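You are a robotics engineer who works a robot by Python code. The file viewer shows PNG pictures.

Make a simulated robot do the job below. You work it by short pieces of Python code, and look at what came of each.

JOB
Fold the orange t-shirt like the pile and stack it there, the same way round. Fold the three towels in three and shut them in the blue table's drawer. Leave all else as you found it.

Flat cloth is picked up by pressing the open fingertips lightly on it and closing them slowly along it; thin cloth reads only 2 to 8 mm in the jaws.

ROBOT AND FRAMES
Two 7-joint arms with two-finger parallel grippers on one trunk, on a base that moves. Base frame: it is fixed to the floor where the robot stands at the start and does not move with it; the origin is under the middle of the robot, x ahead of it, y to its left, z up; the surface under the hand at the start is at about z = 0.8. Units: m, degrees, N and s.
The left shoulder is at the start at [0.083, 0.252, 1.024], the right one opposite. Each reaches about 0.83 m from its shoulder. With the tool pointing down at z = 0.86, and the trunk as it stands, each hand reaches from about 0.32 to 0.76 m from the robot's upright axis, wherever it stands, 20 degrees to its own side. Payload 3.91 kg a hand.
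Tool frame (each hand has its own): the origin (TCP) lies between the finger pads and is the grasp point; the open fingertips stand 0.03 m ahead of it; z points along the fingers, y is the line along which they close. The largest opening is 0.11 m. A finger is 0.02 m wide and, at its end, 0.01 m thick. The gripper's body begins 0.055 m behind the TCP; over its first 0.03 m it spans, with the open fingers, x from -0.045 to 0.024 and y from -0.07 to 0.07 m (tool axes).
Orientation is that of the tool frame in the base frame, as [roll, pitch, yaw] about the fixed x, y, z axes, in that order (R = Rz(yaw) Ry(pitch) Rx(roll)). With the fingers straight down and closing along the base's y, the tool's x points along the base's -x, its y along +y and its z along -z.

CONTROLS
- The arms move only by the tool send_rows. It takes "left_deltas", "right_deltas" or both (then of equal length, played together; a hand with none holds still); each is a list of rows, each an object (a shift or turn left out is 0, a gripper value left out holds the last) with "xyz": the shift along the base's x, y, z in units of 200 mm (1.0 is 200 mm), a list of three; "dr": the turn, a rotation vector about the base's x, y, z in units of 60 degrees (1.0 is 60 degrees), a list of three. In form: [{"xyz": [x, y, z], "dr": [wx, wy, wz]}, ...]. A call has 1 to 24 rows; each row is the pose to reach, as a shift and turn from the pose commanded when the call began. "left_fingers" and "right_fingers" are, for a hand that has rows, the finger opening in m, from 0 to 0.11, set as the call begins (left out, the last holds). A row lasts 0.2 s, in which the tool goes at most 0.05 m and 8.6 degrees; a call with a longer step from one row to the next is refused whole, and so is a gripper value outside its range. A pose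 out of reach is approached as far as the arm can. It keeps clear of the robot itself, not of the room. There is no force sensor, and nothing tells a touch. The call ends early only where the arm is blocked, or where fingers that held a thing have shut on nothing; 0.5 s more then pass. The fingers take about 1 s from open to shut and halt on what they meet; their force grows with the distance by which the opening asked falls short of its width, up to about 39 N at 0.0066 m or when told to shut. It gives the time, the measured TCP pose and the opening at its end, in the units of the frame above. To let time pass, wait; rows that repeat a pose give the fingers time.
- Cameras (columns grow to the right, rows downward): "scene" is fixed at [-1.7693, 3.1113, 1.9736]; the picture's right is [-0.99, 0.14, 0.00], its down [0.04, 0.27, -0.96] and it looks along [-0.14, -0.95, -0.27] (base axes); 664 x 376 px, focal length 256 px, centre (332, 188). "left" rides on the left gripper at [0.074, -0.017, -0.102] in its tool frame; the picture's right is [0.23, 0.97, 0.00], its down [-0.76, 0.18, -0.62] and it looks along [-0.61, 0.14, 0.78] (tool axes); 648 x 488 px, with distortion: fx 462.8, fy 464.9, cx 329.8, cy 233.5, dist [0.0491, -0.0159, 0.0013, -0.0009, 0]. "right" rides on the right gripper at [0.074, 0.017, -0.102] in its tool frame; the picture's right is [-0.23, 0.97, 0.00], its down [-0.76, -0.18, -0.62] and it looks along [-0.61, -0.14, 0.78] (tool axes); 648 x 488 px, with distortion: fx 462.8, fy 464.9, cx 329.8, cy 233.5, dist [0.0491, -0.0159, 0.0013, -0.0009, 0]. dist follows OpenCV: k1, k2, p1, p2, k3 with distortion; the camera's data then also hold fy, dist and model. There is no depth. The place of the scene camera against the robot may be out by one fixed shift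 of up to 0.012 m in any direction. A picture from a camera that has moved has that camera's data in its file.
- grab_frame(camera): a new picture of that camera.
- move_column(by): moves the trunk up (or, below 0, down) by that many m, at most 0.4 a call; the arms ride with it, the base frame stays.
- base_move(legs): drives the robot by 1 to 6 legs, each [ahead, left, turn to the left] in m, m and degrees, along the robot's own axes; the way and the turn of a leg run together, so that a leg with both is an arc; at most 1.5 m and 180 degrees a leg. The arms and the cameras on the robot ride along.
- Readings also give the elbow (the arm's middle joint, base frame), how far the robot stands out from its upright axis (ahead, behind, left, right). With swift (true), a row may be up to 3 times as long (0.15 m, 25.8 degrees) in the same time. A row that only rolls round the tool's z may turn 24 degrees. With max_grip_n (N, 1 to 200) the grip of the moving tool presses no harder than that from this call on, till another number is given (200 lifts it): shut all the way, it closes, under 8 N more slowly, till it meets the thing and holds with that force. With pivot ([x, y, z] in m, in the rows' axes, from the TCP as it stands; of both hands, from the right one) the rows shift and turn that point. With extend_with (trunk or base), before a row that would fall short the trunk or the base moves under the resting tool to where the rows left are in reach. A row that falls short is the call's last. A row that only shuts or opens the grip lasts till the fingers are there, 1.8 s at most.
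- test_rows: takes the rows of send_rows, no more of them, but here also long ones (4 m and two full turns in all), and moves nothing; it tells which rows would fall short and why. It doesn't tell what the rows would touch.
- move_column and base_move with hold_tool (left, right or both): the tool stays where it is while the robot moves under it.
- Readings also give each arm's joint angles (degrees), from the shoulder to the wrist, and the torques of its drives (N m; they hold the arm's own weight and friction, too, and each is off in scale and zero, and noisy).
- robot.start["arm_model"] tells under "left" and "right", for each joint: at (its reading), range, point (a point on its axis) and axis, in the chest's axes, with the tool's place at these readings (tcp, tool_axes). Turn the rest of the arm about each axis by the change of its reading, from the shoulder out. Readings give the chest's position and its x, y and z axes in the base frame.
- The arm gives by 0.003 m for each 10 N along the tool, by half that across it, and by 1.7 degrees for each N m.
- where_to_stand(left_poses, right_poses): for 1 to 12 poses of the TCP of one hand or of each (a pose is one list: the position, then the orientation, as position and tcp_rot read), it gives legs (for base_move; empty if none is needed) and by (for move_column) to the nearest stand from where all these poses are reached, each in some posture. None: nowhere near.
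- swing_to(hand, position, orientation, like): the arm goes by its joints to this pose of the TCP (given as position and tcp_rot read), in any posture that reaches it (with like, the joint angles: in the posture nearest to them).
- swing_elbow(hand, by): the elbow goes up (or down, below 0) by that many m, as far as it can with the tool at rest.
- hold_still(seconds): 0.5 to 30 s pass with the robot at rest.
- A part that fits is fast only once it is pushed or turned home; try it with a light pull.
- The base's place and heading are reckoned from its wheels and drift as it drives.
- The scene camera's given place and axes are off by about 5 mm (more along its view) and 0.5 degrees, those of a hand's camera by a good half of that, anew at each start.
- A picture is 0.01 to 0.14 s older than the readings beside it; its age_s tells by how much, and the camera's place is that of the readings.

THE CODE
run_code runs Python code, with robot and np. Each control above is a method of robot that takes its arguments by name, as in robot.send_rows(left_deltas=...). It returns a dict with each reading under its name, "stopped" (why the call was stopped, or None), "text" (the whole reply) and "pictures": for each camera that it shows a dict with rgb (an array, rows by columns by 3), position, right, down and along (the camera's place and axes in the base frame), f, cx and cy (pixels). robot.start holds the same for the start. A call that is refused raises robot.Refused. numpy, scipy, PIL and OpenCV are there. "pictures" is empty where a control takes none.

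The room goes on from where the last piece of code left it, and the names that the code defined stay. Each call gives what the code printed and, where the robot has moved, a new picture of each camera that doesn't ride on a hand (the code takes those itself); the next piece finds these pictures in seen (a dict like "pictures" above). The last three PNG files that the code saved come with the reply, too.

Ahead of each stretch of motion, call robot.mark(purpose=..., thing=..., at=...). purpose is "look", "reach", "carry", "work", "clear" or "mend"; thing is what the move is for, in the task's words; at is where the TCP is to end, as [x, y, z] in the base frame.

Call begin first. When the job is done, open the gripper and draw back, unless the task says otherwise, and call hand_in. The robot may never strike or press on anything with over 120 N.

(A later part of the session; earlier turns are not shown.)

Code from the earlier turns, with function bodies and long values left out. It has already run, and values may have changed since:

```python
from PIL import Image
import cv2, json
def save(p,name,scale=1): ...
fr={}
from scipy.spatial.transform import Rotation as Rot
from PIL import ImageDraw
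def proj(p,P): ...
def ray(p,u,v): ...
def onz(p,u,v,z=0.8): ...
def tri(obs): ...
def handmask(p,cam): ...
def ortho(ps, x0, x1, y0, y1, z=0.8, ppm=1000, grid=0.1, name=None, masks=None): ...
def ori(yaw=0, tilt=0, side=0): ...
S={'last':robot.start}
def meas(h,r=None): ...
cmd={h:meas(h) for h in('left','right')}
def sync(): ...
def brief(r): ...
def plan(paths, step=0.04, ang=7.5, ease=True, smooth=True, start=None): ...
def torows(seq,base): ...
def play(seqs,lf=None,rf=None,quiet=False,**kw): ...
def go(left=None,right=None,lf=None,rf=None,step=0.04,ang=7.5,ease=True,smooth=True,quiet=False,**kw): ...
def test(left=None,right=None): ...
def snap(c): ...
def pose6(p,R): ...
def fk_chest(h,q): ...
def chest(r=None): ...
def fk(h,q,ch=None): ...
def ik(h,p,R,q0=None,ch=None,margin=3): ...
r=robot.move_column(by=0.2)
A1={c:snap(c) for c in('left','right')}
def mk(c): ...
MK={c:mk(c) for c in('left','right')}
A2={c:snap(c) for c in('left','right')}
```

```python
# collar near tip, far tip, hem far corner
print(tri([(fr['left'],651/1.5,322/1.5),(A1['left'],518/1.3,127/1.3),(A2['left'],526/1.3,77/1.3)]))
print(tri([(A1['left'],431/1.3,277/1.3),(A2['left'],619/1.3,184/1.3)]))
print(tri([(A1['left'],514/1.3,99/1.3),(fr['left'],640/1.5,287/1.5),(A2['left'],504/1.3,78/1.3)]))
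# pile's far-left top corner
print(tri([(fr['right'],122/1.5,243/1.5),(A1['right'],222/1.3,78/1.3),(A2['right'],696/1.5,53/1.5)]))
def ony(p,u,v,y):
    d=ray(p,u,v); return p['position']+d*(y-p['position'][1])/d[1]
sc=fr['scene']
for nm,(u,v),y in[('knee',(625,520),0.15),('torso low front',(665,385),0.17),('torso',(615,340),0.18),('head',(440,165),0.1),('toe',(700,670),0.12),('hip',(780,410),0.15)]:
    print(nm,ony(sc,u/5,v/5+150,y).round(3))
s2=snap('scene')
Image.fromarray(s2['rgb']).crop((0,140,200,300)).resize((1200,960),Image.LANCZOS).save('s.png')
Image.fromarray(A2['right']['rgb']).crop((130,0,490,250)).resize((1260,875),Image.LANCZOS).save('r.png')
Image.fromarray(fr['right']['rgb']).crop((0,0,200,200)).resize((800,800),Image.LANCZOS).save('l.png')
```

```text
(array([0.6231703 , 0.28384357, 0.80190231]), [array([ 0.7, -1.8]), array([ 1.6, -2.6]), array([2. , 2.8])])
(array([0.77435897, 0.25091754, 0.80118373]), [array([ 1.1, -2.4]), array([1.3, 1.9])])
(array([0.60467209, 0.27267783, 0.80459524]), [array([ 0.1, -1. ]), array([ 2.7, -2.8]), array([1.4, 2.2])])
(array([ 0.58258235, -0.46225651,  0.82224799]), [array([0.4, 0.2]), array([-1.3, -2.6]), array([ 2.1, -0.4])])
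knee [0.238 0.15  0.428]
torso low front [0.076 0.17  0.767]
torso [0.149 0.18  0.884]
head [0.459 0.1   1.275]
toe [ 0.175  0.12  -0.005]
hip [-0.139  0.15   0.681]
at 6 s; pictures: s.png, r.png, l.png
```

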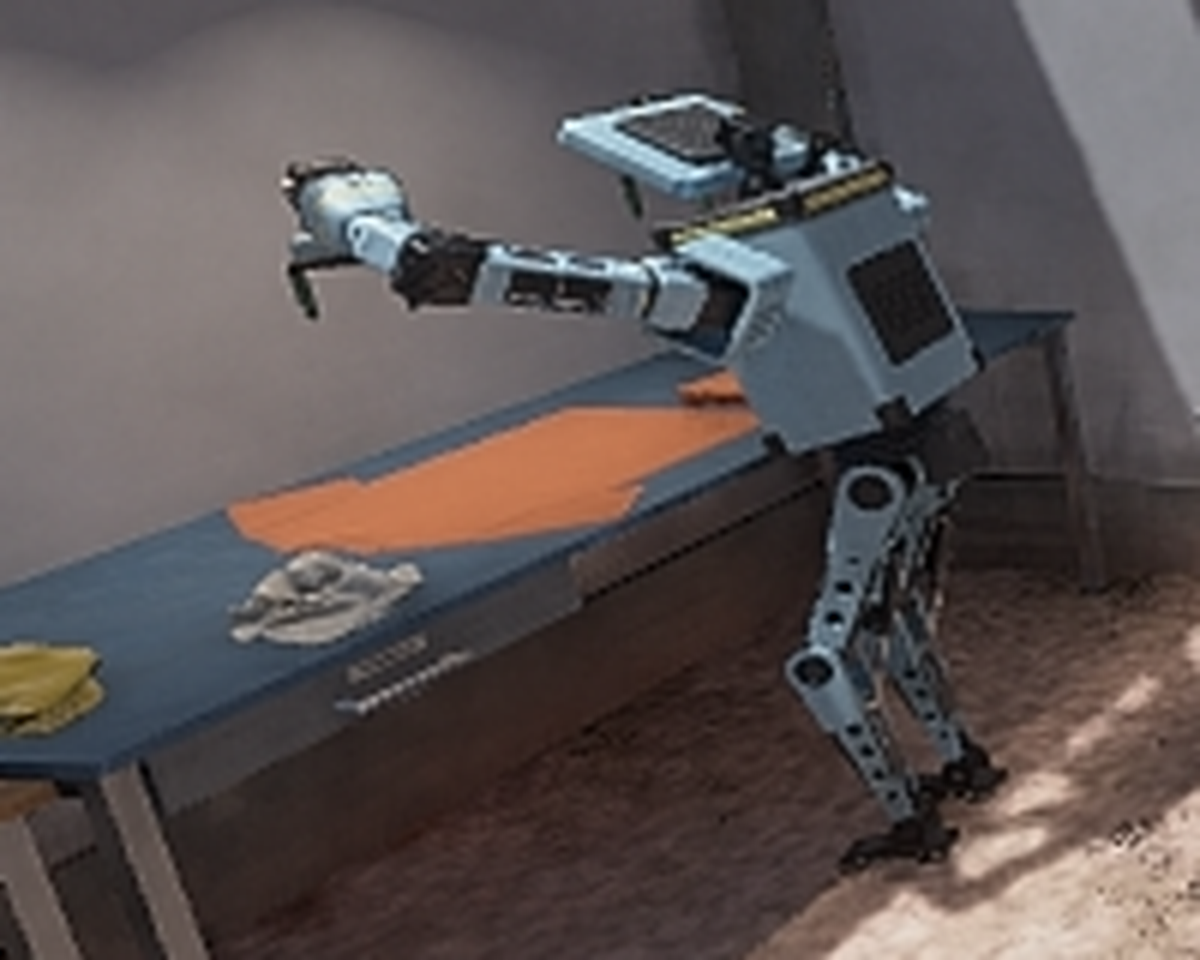

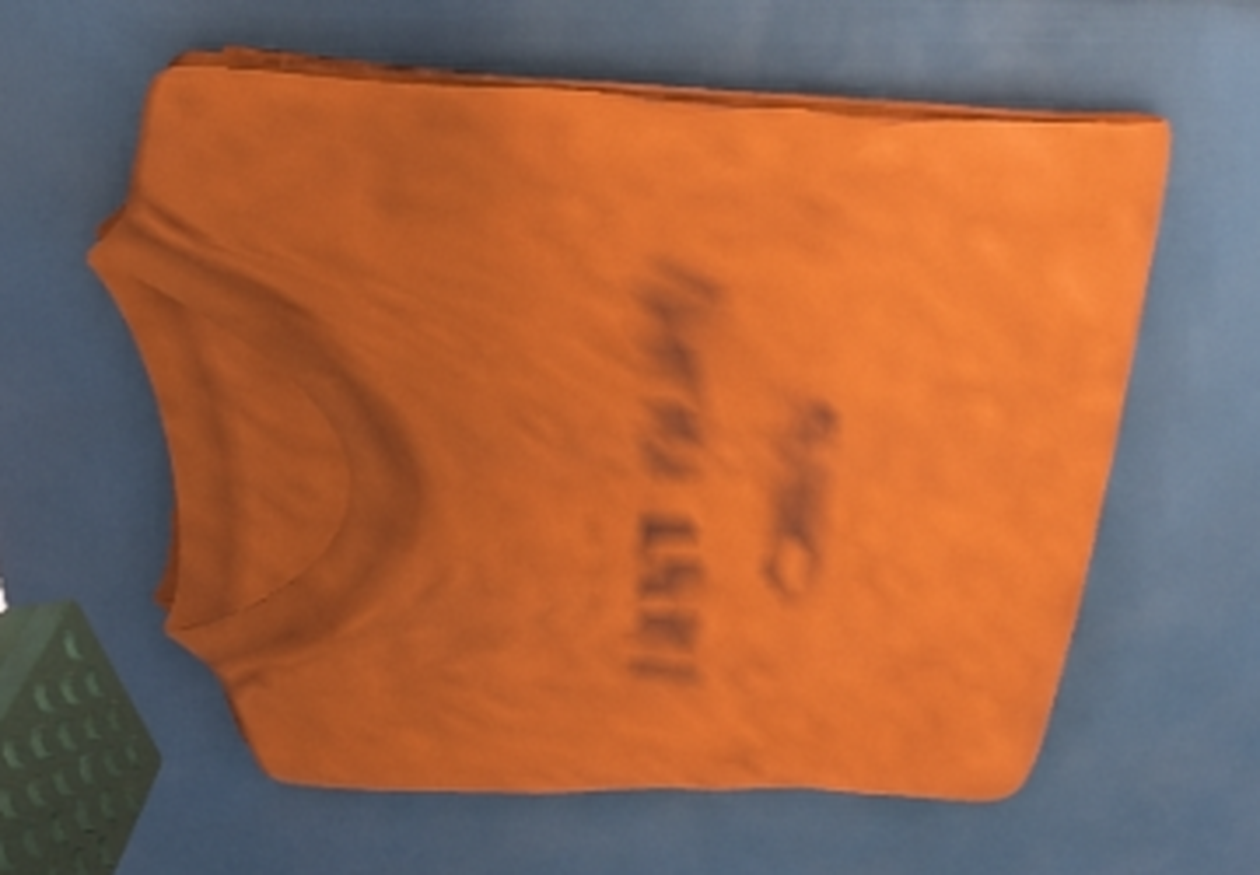

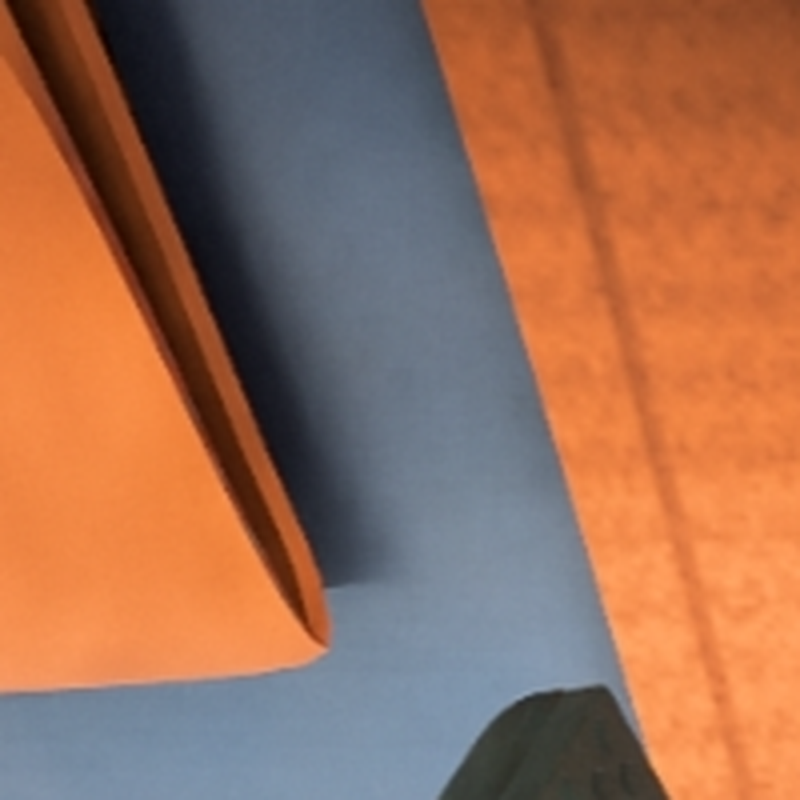

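```python
TH=-11.4
def Rz2(a):
    a=np.radians(a); return np.array([[np.cos(a),-np.sin(a),0],[np.sin(a),np.cos(a),0],[0,0,1]])
def T2B(p): return np.asarray(p,float)@Rz2(TH).T
def B2T(p): return np.asarray(p,float)@Rz2(TH)
def camT(p):
    q=dict(p)
    for k in('position','right','down','along'): q[k]=B2T(p[k])
    return q
def orthoT(ps,*a,**k): return ortho([camT(p) for p in ps],*a,**k)
orthoT([fr['right'],A1['left'],A1['right'],A2['left']],0.2,1.1,-0.45,0.5,ppm=1200,grid=0.05,name='o.png',masks=[MK['right'],MK['left'],MK['right'],None])
orthoT([A2['right']],0.2,0.8,-0.8,-0.25,z=0.825,ppm=1500,grid=0.05,name='o2.png')
for nm,p,u,v in[('hem far',A1['right'],314/1.3,287/1.3),('hem edge',A1['right'],264/1.3,0),('hem edge',fr['right'],160/1.5,0),('hem edge',A2['right'],805/1.5,0),('far side',A1['right'],680/1.3,282/1.3),
 ('collar n',A1['left'],518/1.3,127/1.3),('collar f',A1['left'],431/1.3,277/1.3),('sh far',A1['left'],322/1.3,353/1.3),('sh near',A2['left'],375/1.3,16/1.3),('pit near',A2['left'],197/1.3,160/1.3),('pit far',A2['left'],514/1.3,398/1.3),('slv far low',A2['left'],524/1.3,420/1.3),('slv far tip',A2['left'],641/1.3,401/1.3),('slv near edge',A2['left'],132/1.3,0),('slv near edge',A2['left'],141/1.3,113/1.3),('slv near top',A2['left'],318/1.3,0),('side near',A2['left'],80/1.3,355/1.3),
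 ('edge near',A2['left'],102/1.3,0),('edge near',A2['right'],140/1.5,0),('edge near',A2['right'],250/1.5,500/1.5),('edge far',A1['right'],165/1.3,390/1.3),('edge far',A2['left'],840/1.3,295/1.3)]:
    print(nm,B2T(onz(p,u,v,0.801)).round(3))
```

```text
hem far [ 0.877 -0.304  0.801]
hem edge [ 0.618 -0.301  0.801]
hem edge [ 0.574 -0.3    0.801]
hem edge [ 0.738 -0.303  0.801]
far side [0.879 0.058 0.801]
collar n [0.558 0.402 0.801]
collar f [0.713 0.399 0.801]
sh far [0.844 0.338 0.801]
sh near [0.416 0.342 0.801]
pit near [0.376 0.113 0.801]
pit far [0.879 0.108 0.801]
slv far low [0.924 0.088 0.801]
slv far tip [1.009 0.228 0.801]
slv near edge [0.26  0.204 0.801]
slv near edge [0.313 0.118 0.801]
slv near top [0.372 0.317 0.801]
side near [ 0.414 -0.23   0.801]
edge near [0.242 0.186 0.801]
edge near [ 0.245 -0.333  0.801]
edge near [ 0.233 -0.906  0.801]
edge far [ 1.02  -0.496  0.801]
edge far [1.016 0.497 0.801]
at 6 s; pictures: o.png, o2.png
```

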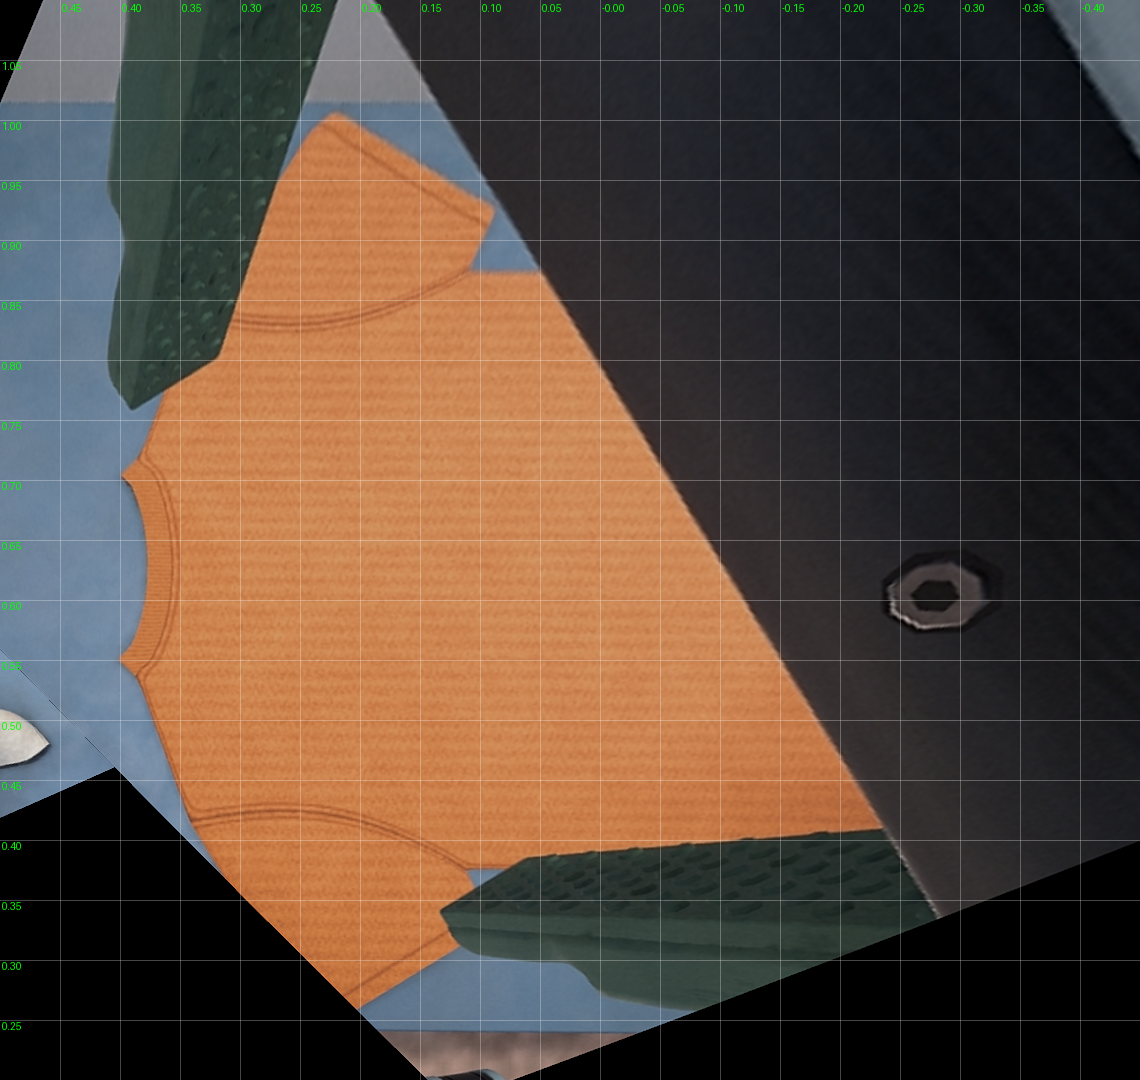

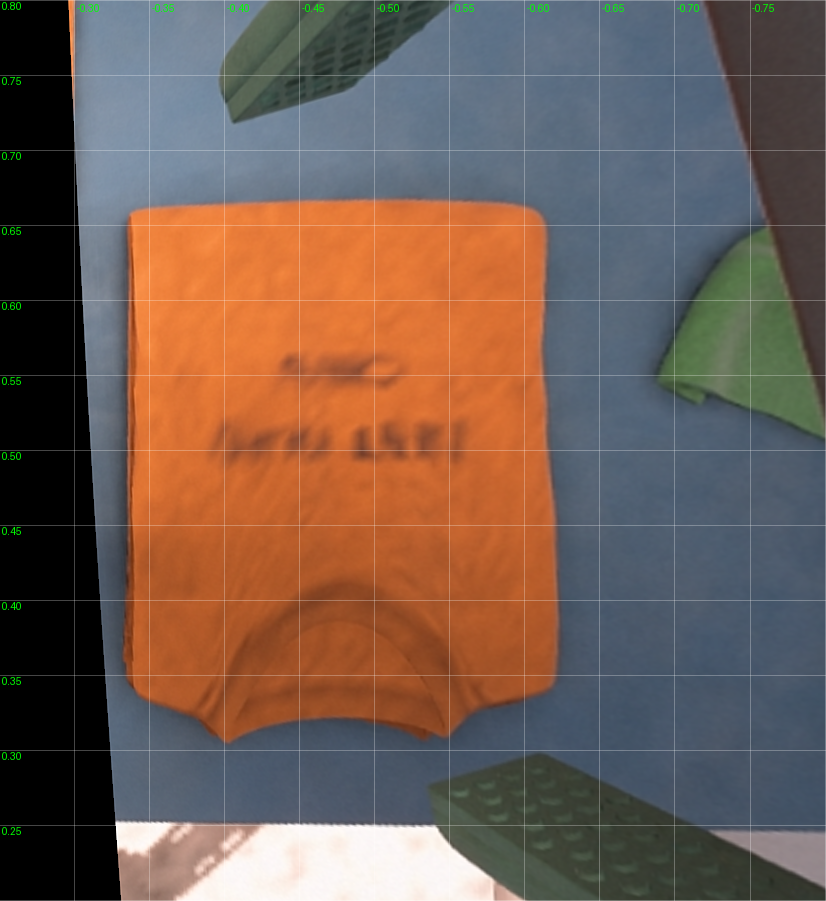

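```python
def oT(yaw=0,tilt=0,side=0): return ori(yaw+TH,tilt,side)
def P6(p,R): return pose6(T2B(p),R)
def chest_model(z,bu=0,bv=0,head=None):
    head=TH if head is None else head
    x=np.interp(z,[0.85,1.0356,1.2363,1.27],[0.10,0.0667,0.0088,0.0]); pit=np.interp(z,[0.85,1.0356,1.2363,1.27],[53,34.4,14.2,11])
    R=Rz2(head); return T2B([bu,bv,0])+R@np.array([x,0,z]),R@Rot.from_euler('y',pit,degrees=True).as_matrix()
L=[([0.295,0.218,0.83],oT(-90)),([0.49,0.218,1.0],oT(-90)),([0.69,0.218,0.84],oT(-90)),([0.74,0.218,0.86],oT(-90)),([0.5,0.34,0.83],oT(-90)),([0.29,0.34,0.83],oT(-90)),([0.76,0.218,0.83],oT(-90))]
Rr=[([0.41,-0.285,0.83],oT(90)),([0.49,-0.285,0.9],oT(90)),([0.58,-0.285,0.84],oT(90)),([0.29,-0.285,0.83],oT(90)),([0.64,-0.285,0.83],oT(90))]
for z in(1.04,1.10,1.16):
    ch=chest_model(z); print('z',z)
    for p,R in L: print('  L',p,ik('left',T2B(p),R,[110,40,-80,90,90,-90,-40],ch))
    for p,R in Rr: print('  R',p,ik('right',T2B(p),R,[110,40,-80,90,90,-90,-40],ch))
print(robot.where_to_stand(left_poses=[P6(*a) for a in L],right_poses=[P6(*a) for a in Rr]))
```

```text
z 1.04
  L [0.295, 0.218, 0.83] (array([  90.8,   50.8,  -56.6,  141. ,   91.3, -112. ,   -3.8]), np.float64(25.1), np.float64(9.2))
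  L [0.49, 0.218, 1.0] (array([ 132.2,   43.7,  -72.4,  104.5,  102.2, -110.8,  -26. ]), np.float64(0.0), np.float64(0.0))
  L [0.69, 0.218, 0.84] (array([121.4,  19.8, -83.3,  48.2,  84.3, -92.8, -61.9]), np.float64(0.0), np.float64(0.0))
  L [0.74, 0.218, 0.86] (array([125.1,   2.2, -82. ,  10.8,  82.1, -89.9, -81.5]), np.float64(7.3), np.float64(2.7))
  L [0.5, 0.34, 0.83] (array([113.4,  62.5, -78.3, 107.5,  86.1, -93.7, -45.5]), np.float64(0.0), np.float64(0.0))
  L [0.29, 0.34, 0.83] (array([ 74.4,  87.5, -42.2, 141. ,  94.7, -92.2, -37.2]), np.float64(20.4), np.float64(7.5))
  L [0.76, 0.218, 0.83] (array([123. ,   2.3, -88.8,  10.7,  88.1, -83.3, -81.5]), np.float64(16.3), np.float64(6.0))
  R [0.41, -0.285, 0.83] (array([112. ,  65.9, -78. , 129.2,  86.8, -93.8, -27.3]), np.float64(0.0), np.float64(0.0))
  R [0.49, -0.285, 0.9] (array([ 120.6,   56.1,  -75. ,  110.7,   92.6, -102.1,  -35.4]), np.float64(0.0), np.float64(0.0))
  R [0.58, -0.285, 0.84] (array([117.3,  45.8, -79.9,  89. ,  85.2, -95.2, -47.5]), np.float64(0.0), np.float64(0.0))
  R [0.29, -0.285, 0.83] (array([103.6,  73.6, -70.9, 141. ,  95.8, -96.6, -22.8]), np.float64(27.4), np.float64(10.0))
  R [0.64, -0.285, 0.83] (array([118.5,  36.6, -81.7,  70. ,  84.1, -93.2, -57.1]), np.float64(0.0), np.float64(0.0))
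z 1.1
  L [0.295, 0.218, 0.83] (array([  68.1,   50.5,  -53. ,  141. ,   71.8, -110.8,  -11.8]), np.float64(13.4), np.float64(4.9))
  L [0.49, 0.218, 1.0] (array([ 121.4,   44.7,  -77.3,  105.2,   96.5, -103.9,  -28.4]), np.float64(0.0), np.float64(0.0))
  L [0.69, 0.218, 0.84] (array([111.1,  13.9, -85.6,  35.4,  83.9, -86.2, -68.5]), np.float64(0.0), np.float64(0.0))
  L [0.74, 0.218, 0.86] (array([113.9,   2.3, -85.2,  10.7,  84.1, -81.4, -81.5]), np.float64(15.2), np.float64(5.5))
  L [0.5, 0.34, 0.83] (array([104.4,  59.8, -84.4, 102.3,  82.1, -85.5, -47.5]), np.float64(0.0), np.float64(0.0))
  L [0.29, 0.34, 0.83] (array([ 75.6,  85.6, -63.8, 141. ,  78.9, -83.2, -34.7]), np.float64(9.4), np.float64(3.4))
  L [0.76, 0.218, 0.83] (array([110.4,   2.2, -75.6,  10.7,  73.9, -76. , -81.6]), np.float64(25.8), np.float64(9.2))
  R [0.41, -0.285, 0.83] (array([102.4,  63.8, -85.4, 124.3,  79.1, -86.1, -29.4]), np.float64(0.0), np.float64(0.0))
  R [0.49, -0.285, 0.9] (array([110.9,  55.3, -81.1, 108. ,  87.1, -94.2, -37.8]), np.float64(0.0), np.float64(0.0))
  R [0.58, -0.285, 0.84] (array([107.7,  43.2, -84.6,  83.2,  82.8, -87.6, -50.3]), np.float64(0.0), np.float64(0.0))
  R [0.29, -0.285, 0.83] (array([109.6,  73.2, -98.9, 141. ,  80.9, -82.7, -21.7]), np.float64(15.7), np.float64(5.7))
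  R [0.64, -0.285, 0.83] (array([108.5,  32.9, -85.2,  62.1,  83.2, -86. , -60.9]), np.float64(0.0), np.float64(0.0))
z 1.16
  L [0.295, 0.218, 0.83] (array([ 87.1,  57.6, -93.9, 139. ,  62.4, -84.1,  -6.7]), np.float64(0.0), np.float64(0.0))
  L [0.49, 0.218, 1.0] (array([111.1,  44.5, -82.5, 103.6,  91.1, -96.8, -30.9]), np.float64(0.0), np.float64(0.0))
  L [0.69, 0.218, 0.84] (array([100.2,   2.1, -81.2,  10.8,  79.4, -78.4, -81.3]), np.float64(4.7), np.float64(1.7))
  L [0.74, 0.218, 0.86] (array([102.1,   2.3, -81.3,  10.7,  79. , -72.7, -81.4]), np.float64(26.4), np.float64(9.2))
  L [0.5, 0.34, 0.83] (array([ 95.3,  55.7, -89.7,  94.8,  79.4, -77.4, -49.8]), np.float64(0.0), np.float64(0.0))
  L [0.29, 0.34, 0.83] (array([ 90. ,  81.8, -97.4, 137.6,  65.7, -73.3, -30.3]), np.float64(0.0), np.float64(0.0))
  L [0.76, 0.218, 0.83] (array([ 99.5,   2.4, -81.4,  10.7,  78.4, -66.2, -81.2]), np.float64(39.3), np.float64(13.1))
  R [0.41, -0.285, 0.83] (array([ 93.1,  60.2, -91.7, 117.1,  73.2, -78.4, -31.2]), np.float64(0.0), np.float64(0.0))
  R [0.49, -0.285, 0.9] (array([101.4,  53.1, -86.9, 102.9,  82.7, -86.3, -40.1]), np.float64(0.0), np.float64(0.0))
  R [0.58, -0.285, 0.84] (array([ 97.9,  39.1, -88.4,  74.6,  81.4, -80.2, -53.9]), np.float64(0.0), np.float64(0.0))
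  R [0.29, -0.285, 0.83] (array([ 88.3,  71.7, -95.8, 139.9,  63.2, -78. , -18.6]), np.float64(0.0), np.float64(0.0))
  R [0.64, -0.285, 0.83] (array([ 98.2,  26.9, -87.6,  49.6,  83.1, -79.3, -66.9]), np.float64(0.0), np.float64(0.0))
{'stopped': None, 'text': 'legs: [[0.15, -0.225, 0.0], [0.0, 0.0, -30.0]]\nby: 0.0', 'legs': [[0.15, -0.225, 0.0], [0.0, 0.0, -30.0]], 'by': 0.0, 'pictures': {}}
at 6 s; pictures: scene
```

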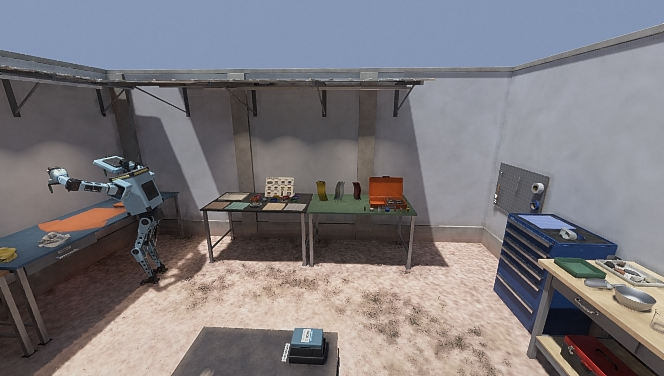

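```python
def base_to(u,v,head=None,**kw):
    head=TH if head is None else head
    x,y,hd=S['last']['robot x, y, heading']
    d=(T2B([u,v,0])-[x,y,0])@Rz2(hd)
    r=robot.base_move(legs=[[float(d[0]),float(d[1]),float(head-hd)]],**kw); S['last']=r; sync(); 
    print('base T',B2T([*r['robot x, y, heading'][:2],0]).round(3),r['robot x, y, heading'][2],r['stopped']); return r
def col_to(z):
    r=robot.move_column(by=float(z-S['last']['chest position'][2])); S['last']=r; sync(); print('chest',r['chest position'],r['chest axes'][0],r['stopped']); return r
def W(u,v,z,R=None): return (T2B([u,v,z]),R)
def mark(purpose,thing,p): robot.mark(purpose=purpose,thing=thing,at=[float(round(a,3)) for a in T2B(p)])
def hT(h): return B2T(meas(h)[0]).round(4)
mark('reach','near sleeve and hem of the orange t-shirt',[0.295,0.218,0.83])
base_to(-0.045,0.0)
col_to(1.10)
brief(S['last']); print(hT('left'),hT('right'))
test(left=[W(0.36,0.24,0.98,oT(-90)),W(0.30,0.218,0.90),W(0.295,0.218,0.828)],right=[W(0.45,-0.28,1.05,oT(0)),W(0.42,-0.285,0.90,oT(90)),W(0.41,-0.285,0.828)])
```

```text
base T [-0.043 -0.     0.   ] -11.8 None
chest [0.0107, -0.0023, 1.095] [0.8411, -0.1735, -0.5122] None
t=9.8 stopped=None
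 left p=[0.4911, 0.235, 1.1356] rot=[179.6, 0.2, 98.3] w=0.1099 q=[147.5, 54.5, -84.2, 95.1, 109.0, -115.1, -24.4]
 right p=[0.3121, -0.4319, 1.1357] rot=[179.6, 0.2, 83.6] w=0.1099 q=[153.8, 62.4, -89.2, 102.2, 112.4, -115.2, 129.7]
 base=[-0.0426, 0.0085, -11.9] chest=[0.0107, -0.0023, 1.095] trunk=[-0.348, 0.166]
[0.435  0.3274 1.1356] [ 0.3913 -0.3617  1.1357]
every row is in reach
at 10 s; pictures: scene
```

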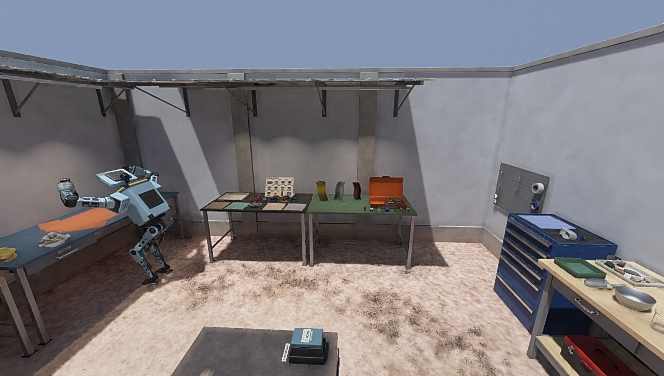

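```python
go(left=[W(0.36,0.25,1.02,oT(-82)),W(0.297,0.218,0.885,oT(-90))],right=[W(0.41,-0.31,1.02,oT(0)),W(0.41,-0.28,0.885,oT(90))],lf=0.05,rf=0.05,ang=12,swift=True)
B1={c:snap(c) for c in('left','right')}
def annot(p,ptsT,name=None,scale=1.4):
    im=Image.fromarray(p['rgb']).resize((int(648*scale),int(488*scale)),Image.LANCZOS); d=ImageDraw.Draw(im)
    for q in ptsT:
        u,v=proj(p,T2B(q))*scale; d.ellipse([u-3,v-3,u+3,v+3],outline=(0,255,0))
    if name: im.save(name)
    return im
annot(B1['left'],[[0.272,0.218,0.8],[0.322,0.218,0.8],[0.247,0.228,0.8]],'l.png')
annot(B1['right'],[[0.385,-0.28,0.8],[0.435,-0.28,0.8],[0.377,-0.302,0.8]],'r.png')
print(S['last']['left_joint torques'],S['last']['right_joint torques'])
```

```text
t=13.5 stopped=None
 left p=[0.3346, 0.1547, 0.8847] rot=[-179.9, -0.2, 78.8] w=0.0496 q=[124.2, 58.2, -95.8, 141.2, 88.8, -87.0, -6.6]
 right p=[0.3481, -0.3557, 0.8838] rot=[180.0, 0.2, -101.3] w=0.0505 q=[121.7, 59.3, -92.9, 117.3, 89.5, -87.7, -32.4]
 base=[-0.0426, 0.0085, -11.9] chest=[0.0112, -0.0024, 1.0943] trunk=[-0.348, 0.166]
[9.35, 1.49, 6.43, 0.4, 0.03, -0.09, -0.15] [14.7, -0.08, 9.85, -0.82, -0.2, -0.05, -0.21]
at 13 s; pictures: scene, l.png, r.png
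```

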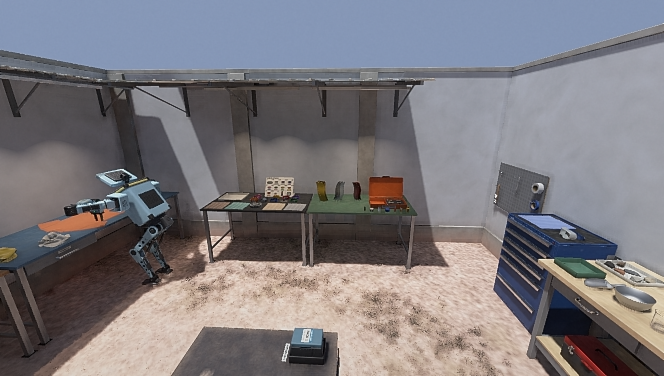

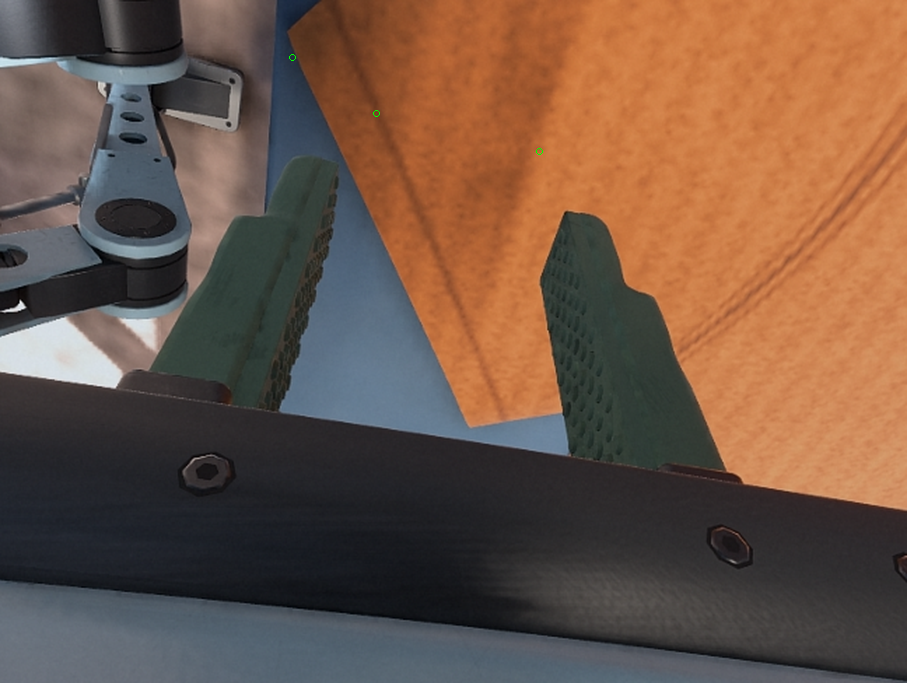

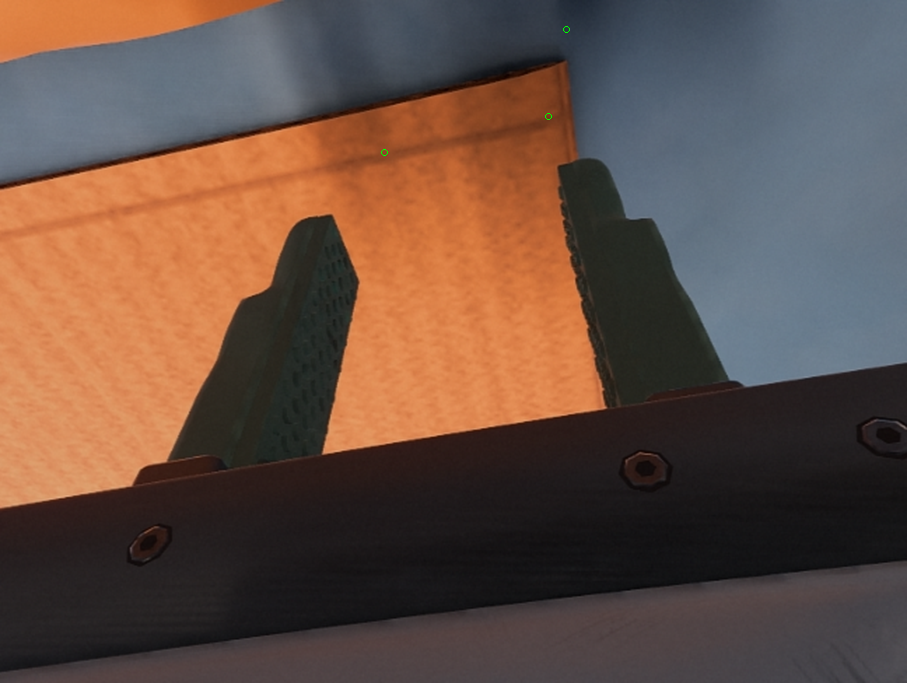

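```python
def Jz(h,r=None):
    r=r or S['last']; p,R,pts,ax=fk(h,r[h+'_joint angles'],chest(r)); return np.cross(ax,p-pts)
def tq(h): return np.array(S['last'][h+'_joint torques'])
def force(h,t0):
    J=Jz(h); dt=tq(h)-t0
    F=np.linalg.lstsq(J[:5],-dt[:5],rcond=None)[0]; jz=J[:4,2]
    return F.round(1), round(float(-dt[:4]@jz/(jz@jz)),1)
gl=[0.292,0.222]; gr=[0.41,-0.278]
go(left=[W(*gl,0.838)],right=[W(*gr,0.838)],step=0.025,quiet=True)
t0={h:tq(h) for h in cmd}; print(hT('left'),hT('right'),t0)
for z in(0.834,0.831):
    go(left=[W(*gl,z)],right=[W(*gr,z)],quiet=True)
    print(z,S['last']['time'],hT('left'),force('left',t0['left']),hT('right'),force('right',t0['right']))
def both(name='b.png',scale=1.0):
    a=snap('left');b=snap('right')
    im=Image.fromarray(np.hstack([a['rgb'],b['rgb']]))
    if scale!=1: im=im.resize((int(im.width*scale),int(im.height*scale)),Image.LANCZOS)
    im.save(name); return {'left':a,'right':b}
B2=both(scale=1.2)
```

```text
[0.2924 0.2222 0.8366] [ 0.4106 -0.2779  0.8367] {'left': array([ 9.5 ,  2.34,  6.63,  1.71,  0.1 , -0.14, -0.13]), 'right': array([14.96,  0.49,  9.46, -0.2 , -0.27, -0.04, -0.22])}
0.834 15.3 [0.2922 0.2223 0.833 ] (array([-1. ,  0.5, -0.3]), -1.2) [ 0.4108 -0.2778  0.833 ] (array([-0.1,  0.1,  1.2]), 1.1)
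0.831 15.8 [0.2921 0.2223 0.8311] (array([-1.4,  3. ,  4.2]), 1.9) [ 0.4113 -0.2778  0.8311] (array([-1.7, -1.9,  4.3]), 3.1)
at 16 s; pictures: scene, b.png
```

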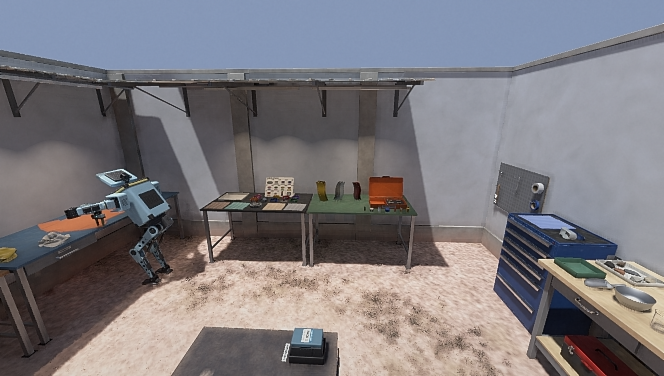

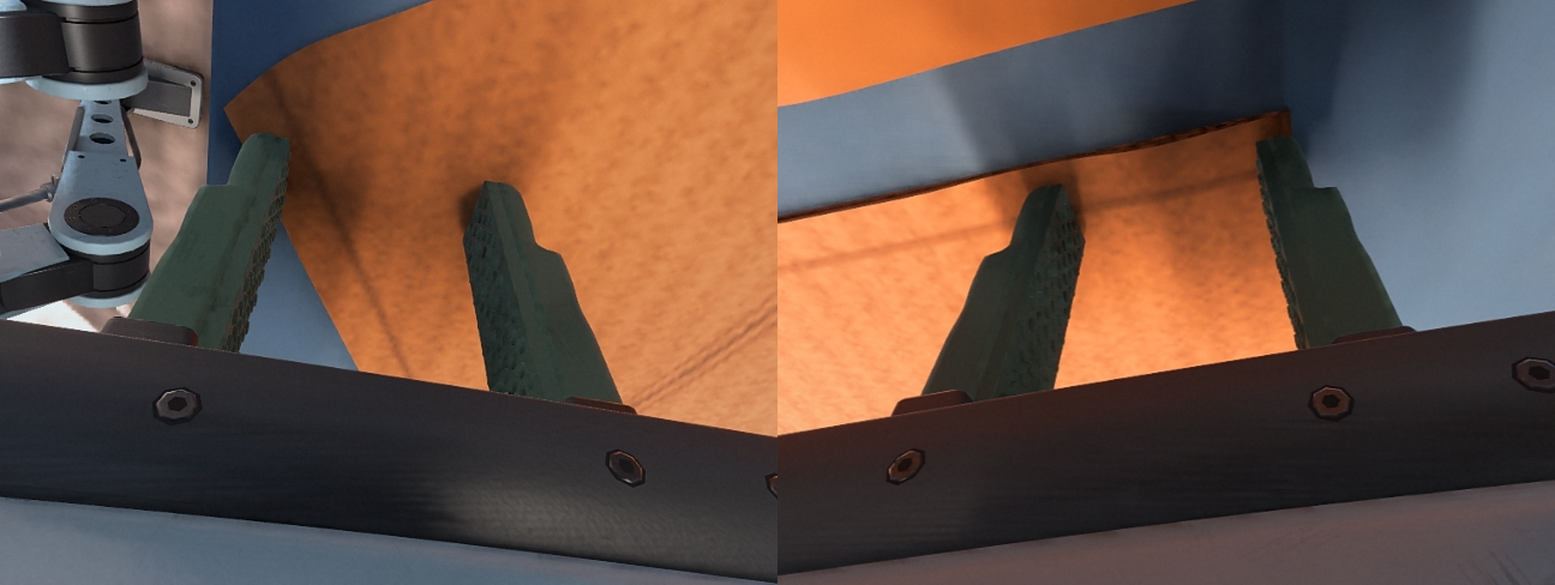

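```python
mark('work','pinch the near side of the orange t-shirt',[*gl,0.8305])
def hold(hands,n=1,**kw):
    return play({h:[cmd[h]]*n for h in hands},**kw)
play({'left':[W(*gl,0.8305,cmd['left'][1])]*4,'right':[W(*gr,0.8305,cmd['right'][1])]*4},lf=0,rf=0,max_grip_n=7)
B3=both(scale=1.2)
```

```text
t=19.8 stopped=None
 left p=[0.3306, 0.1598, 0.8309] rot=[-179.8, -0.1, 78.9] w=0.0038 q=[116.7, 58.8, -100.0, 140.7, 78.2, -83.2, -6.6]
 right p=[0.3473, -0.3535, 0.8314] rot=[-179.6, 0.1, -101.3] w=0.0049 q=[117.2, 58.5, -96.8, 116.6, 83.5, -81.7, -31.6]
 base=[-0.0426, 0.0085, -11.9] chest=[0.011, -0.0021, 1.0937] trunk=[-0.348, 0.166]
at 20 s; pictures: scene, b.png
```

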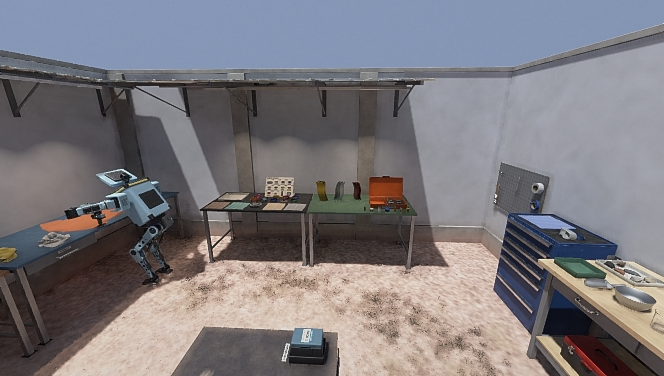

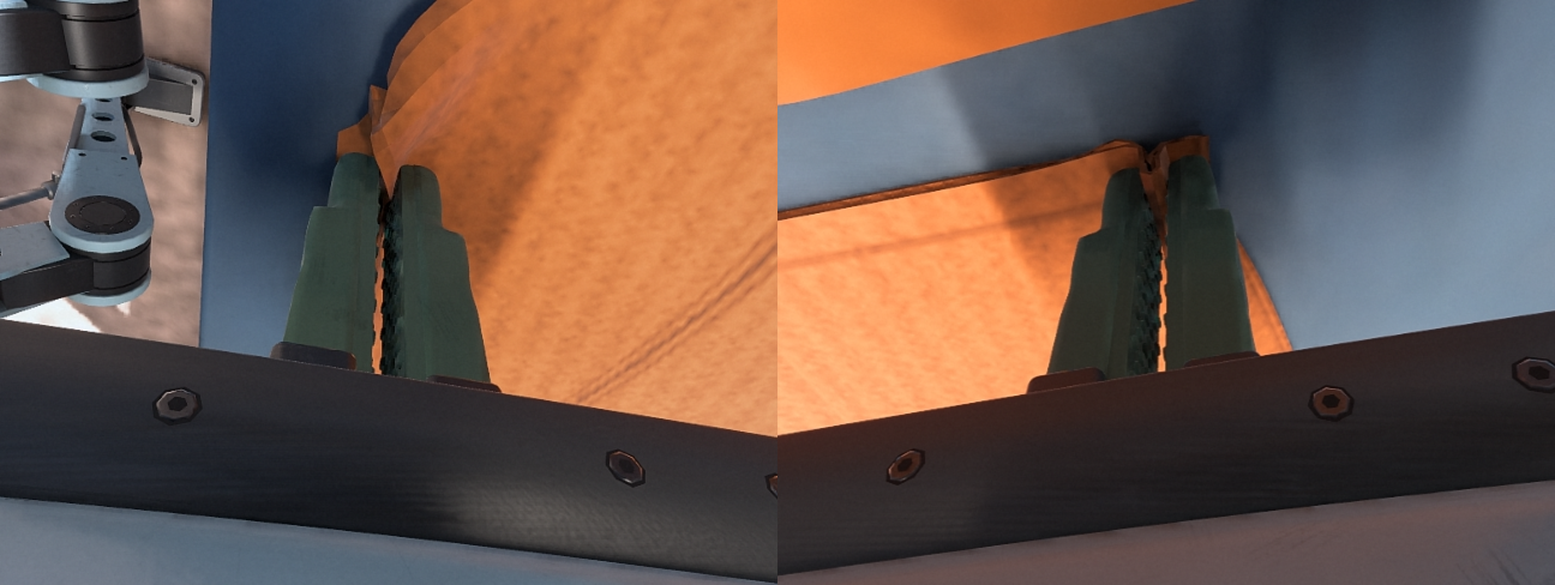

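```python
def TW(u,v,z,R):
    return (T2B([u,v,z])-0.03*R.as_matrix()[:,2],R)
def tipT(h):
    p,R=meas(h); return B2T(p+0.03*R.as_matrix()[:,2]).round(4)
def arc(r,a,e=1.6):
    c,s=np.cos(np.radians(a)),np.sin(np.radians(a)); k=(abs(c)**e+abs(s)**e)**(-1/e); return r*k*c,r*k*s
mark('work','fold the near side of the orange t-shirt',[0.672,0.222,0.845])
Lw=[];Rw=[]
for a in(12,30,50,70,90):
    c,s=arc(0.194,a); Lw.append(TW(0.488-c,0.222,0.802+s*0.97,oT(-90)))
    c,s=arc(0.078,a); Rw.append(TW(0.488-c,-0.278,0.802+s*0.97,oT(90)))
go(left=Lw,right=Rw,step=0.03,max_grip_n=25,lf=0,rf=0)
B4=both(scale=1.2)
def scn(name='s.png',box=(0,160,200,290),k=6):
    p=snap('scene'); Image.fromarray(p['rgb']).crop(box).resize(((box[2]-box[0])*k,(box[3]-box[1])*k),Image.LANCZOS).save(name); return p
scn();
```

```text
t=22.5 stopped=None
 left p=[0.5227, 0.1212, 1.0193] rot=[-179.8, 0.0, 78.9] w=0.0035 q=[135.4, 41.8, -89.0, 94.9, 102.0, -99.8, -35.2]
 right p=[0.4252, -0.3686, 0.907] rot=[179.9, -0.1, -101.3] w=0.0035 q=[124.8, 49.7, -93.1, 98.6, 92.5, -89.6, -41.5]
 base=[-0.0426, 0.0085, -11.9] chest=[0.0111, -0.0023, 1.0943] trunk=[-0.348, 0.166]
at 23 s; pictures: scene, b.png, s.png
```

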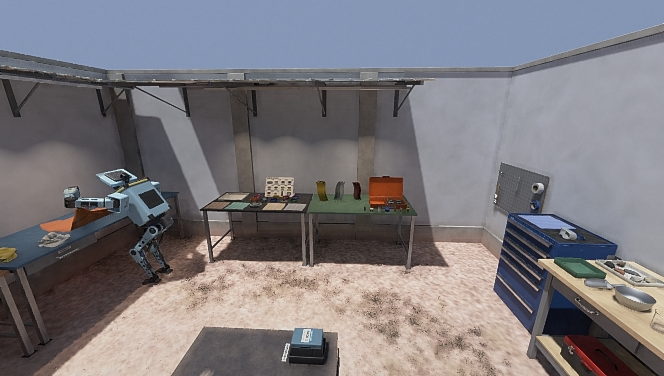

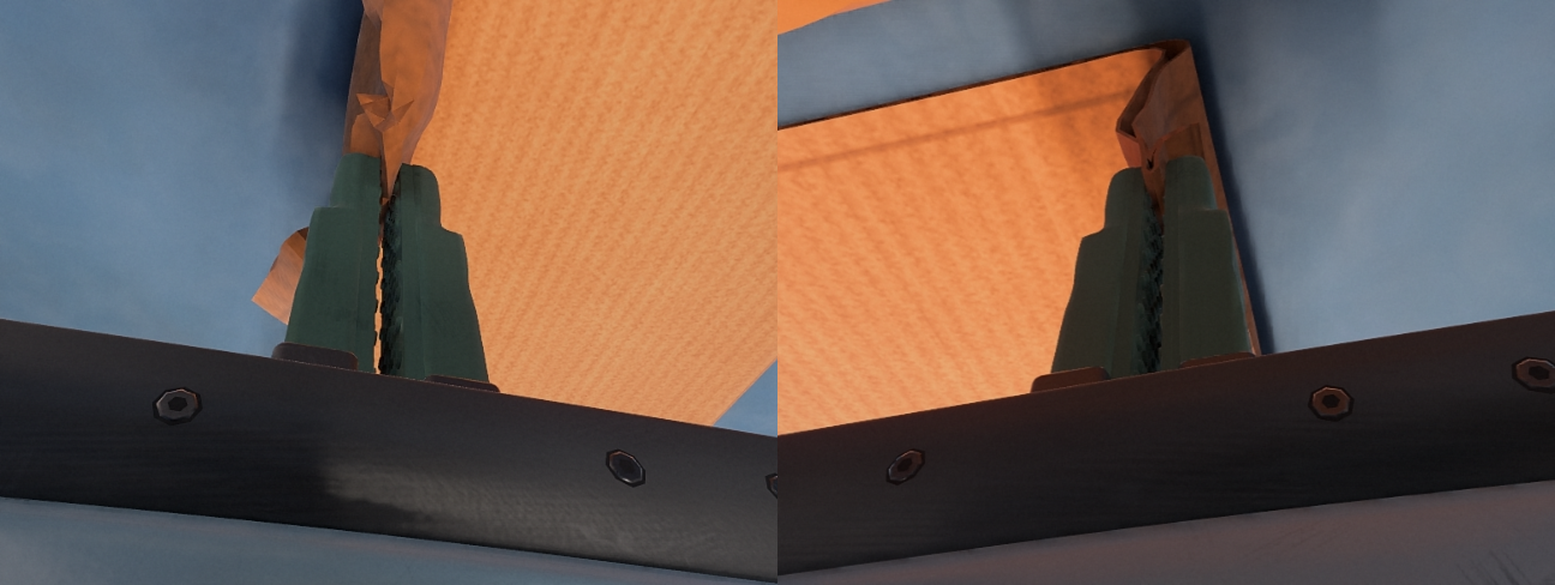

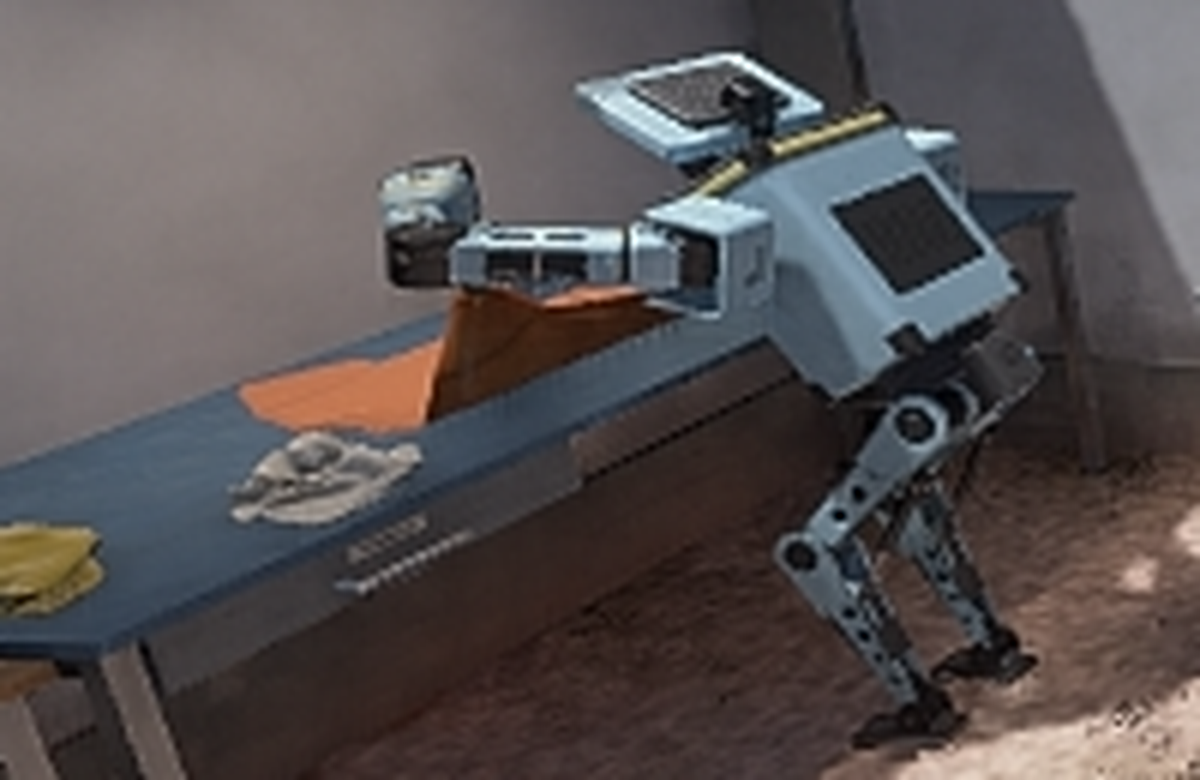

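```python
def pT(p,u,v,z=0.802,k=1.0): return B2T(onz(p,u/k,v/k,z)).round(3)
print(pT(B4['left'],775,362,k=1.2),pT(B4['left'],716,425,k=1.2))
print(pT(B4['right'],1190-777.6,42,0.806,k=1.2),pT(B4['right'],1258-777.6,345,0.806,k=1.2),pT(B4['right'],0,128,k=1.2))
print(pT(B4['left'],362,0,0.806,k=1.2),pT(B4['left'],345,150,0.806,k=1.2))
orthoT([B4['left'],B4['right']],0.3,0.95,-0.4,0.3,ppm=1300,grid=0.05,name='o.png');
```

```text
[0.851 0.038 0.802] [ 0.852 -0.046  0.802]
[ 0.479 -0.295  0.806] [ 0.475 -0.143  0.806] [ 0.641 -0.298  0.802]
[0.469 0.226 0.806] [0.475 0.143 0.806]
at 23 s; pictures: o.png
```

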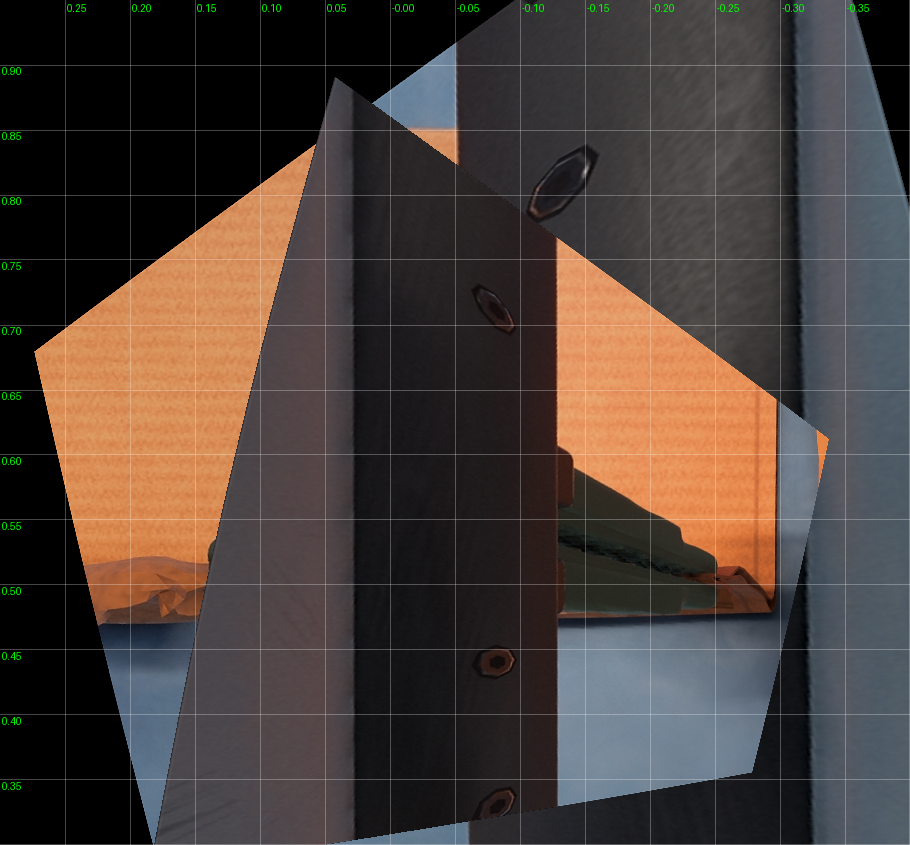

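```python
Lw=[TW(0.503,0.222,0.965,oT(-90,0,-2)),TW(0.55,0.222,0.915,oT(-90,0,-5)),TW(0.595,0.222,0.86,oT(-90,0,-8)),TW(0.628,0.222,0.818,oT(-90,0,-10))]
Rw=[TW(0.485,-0.278,0.86,oT(90,0,8)),TW(0.492,-0.278,0.845,oT(90,0,16)),TW(0.502,-0.278,0.832,oT(90,0,24)),TW(0.512,-0.278,0.822,oT(90,0,30))]
go(left=Lw,right=Rw,step=0.03)
B5=both(scale=1.2); scn();
print(tipT('left'),tipT('right'))
```

```text
t=25.7 stopped=None
 left p=[0.6655, 0.0921, 0.8465] rot=[-169.7, -0.3, 78.5] w=0.0035 q=[117.2, 6.5, -95.3, 18.8, 96.1, -94.8, -77.5]
 right p=[0.4626, -0.3763, 0.8473] rot=[150.2, 0.0, -101.2] w=0.0035 q=[116.6, 27.5, -96.1, 53.1, 104.7, -108.2, -63.6]
 base=[-0.0426, 0.0085, -11.9] chest=[0.0111, -0.0026, 1.0946] trunk=[-0.348, 0.166]
[0.6288 0.222  0.817 ] [ 0.5129 -0.2775  0.8213]
at 26 s; pictures: scene, b.png, s.png
```

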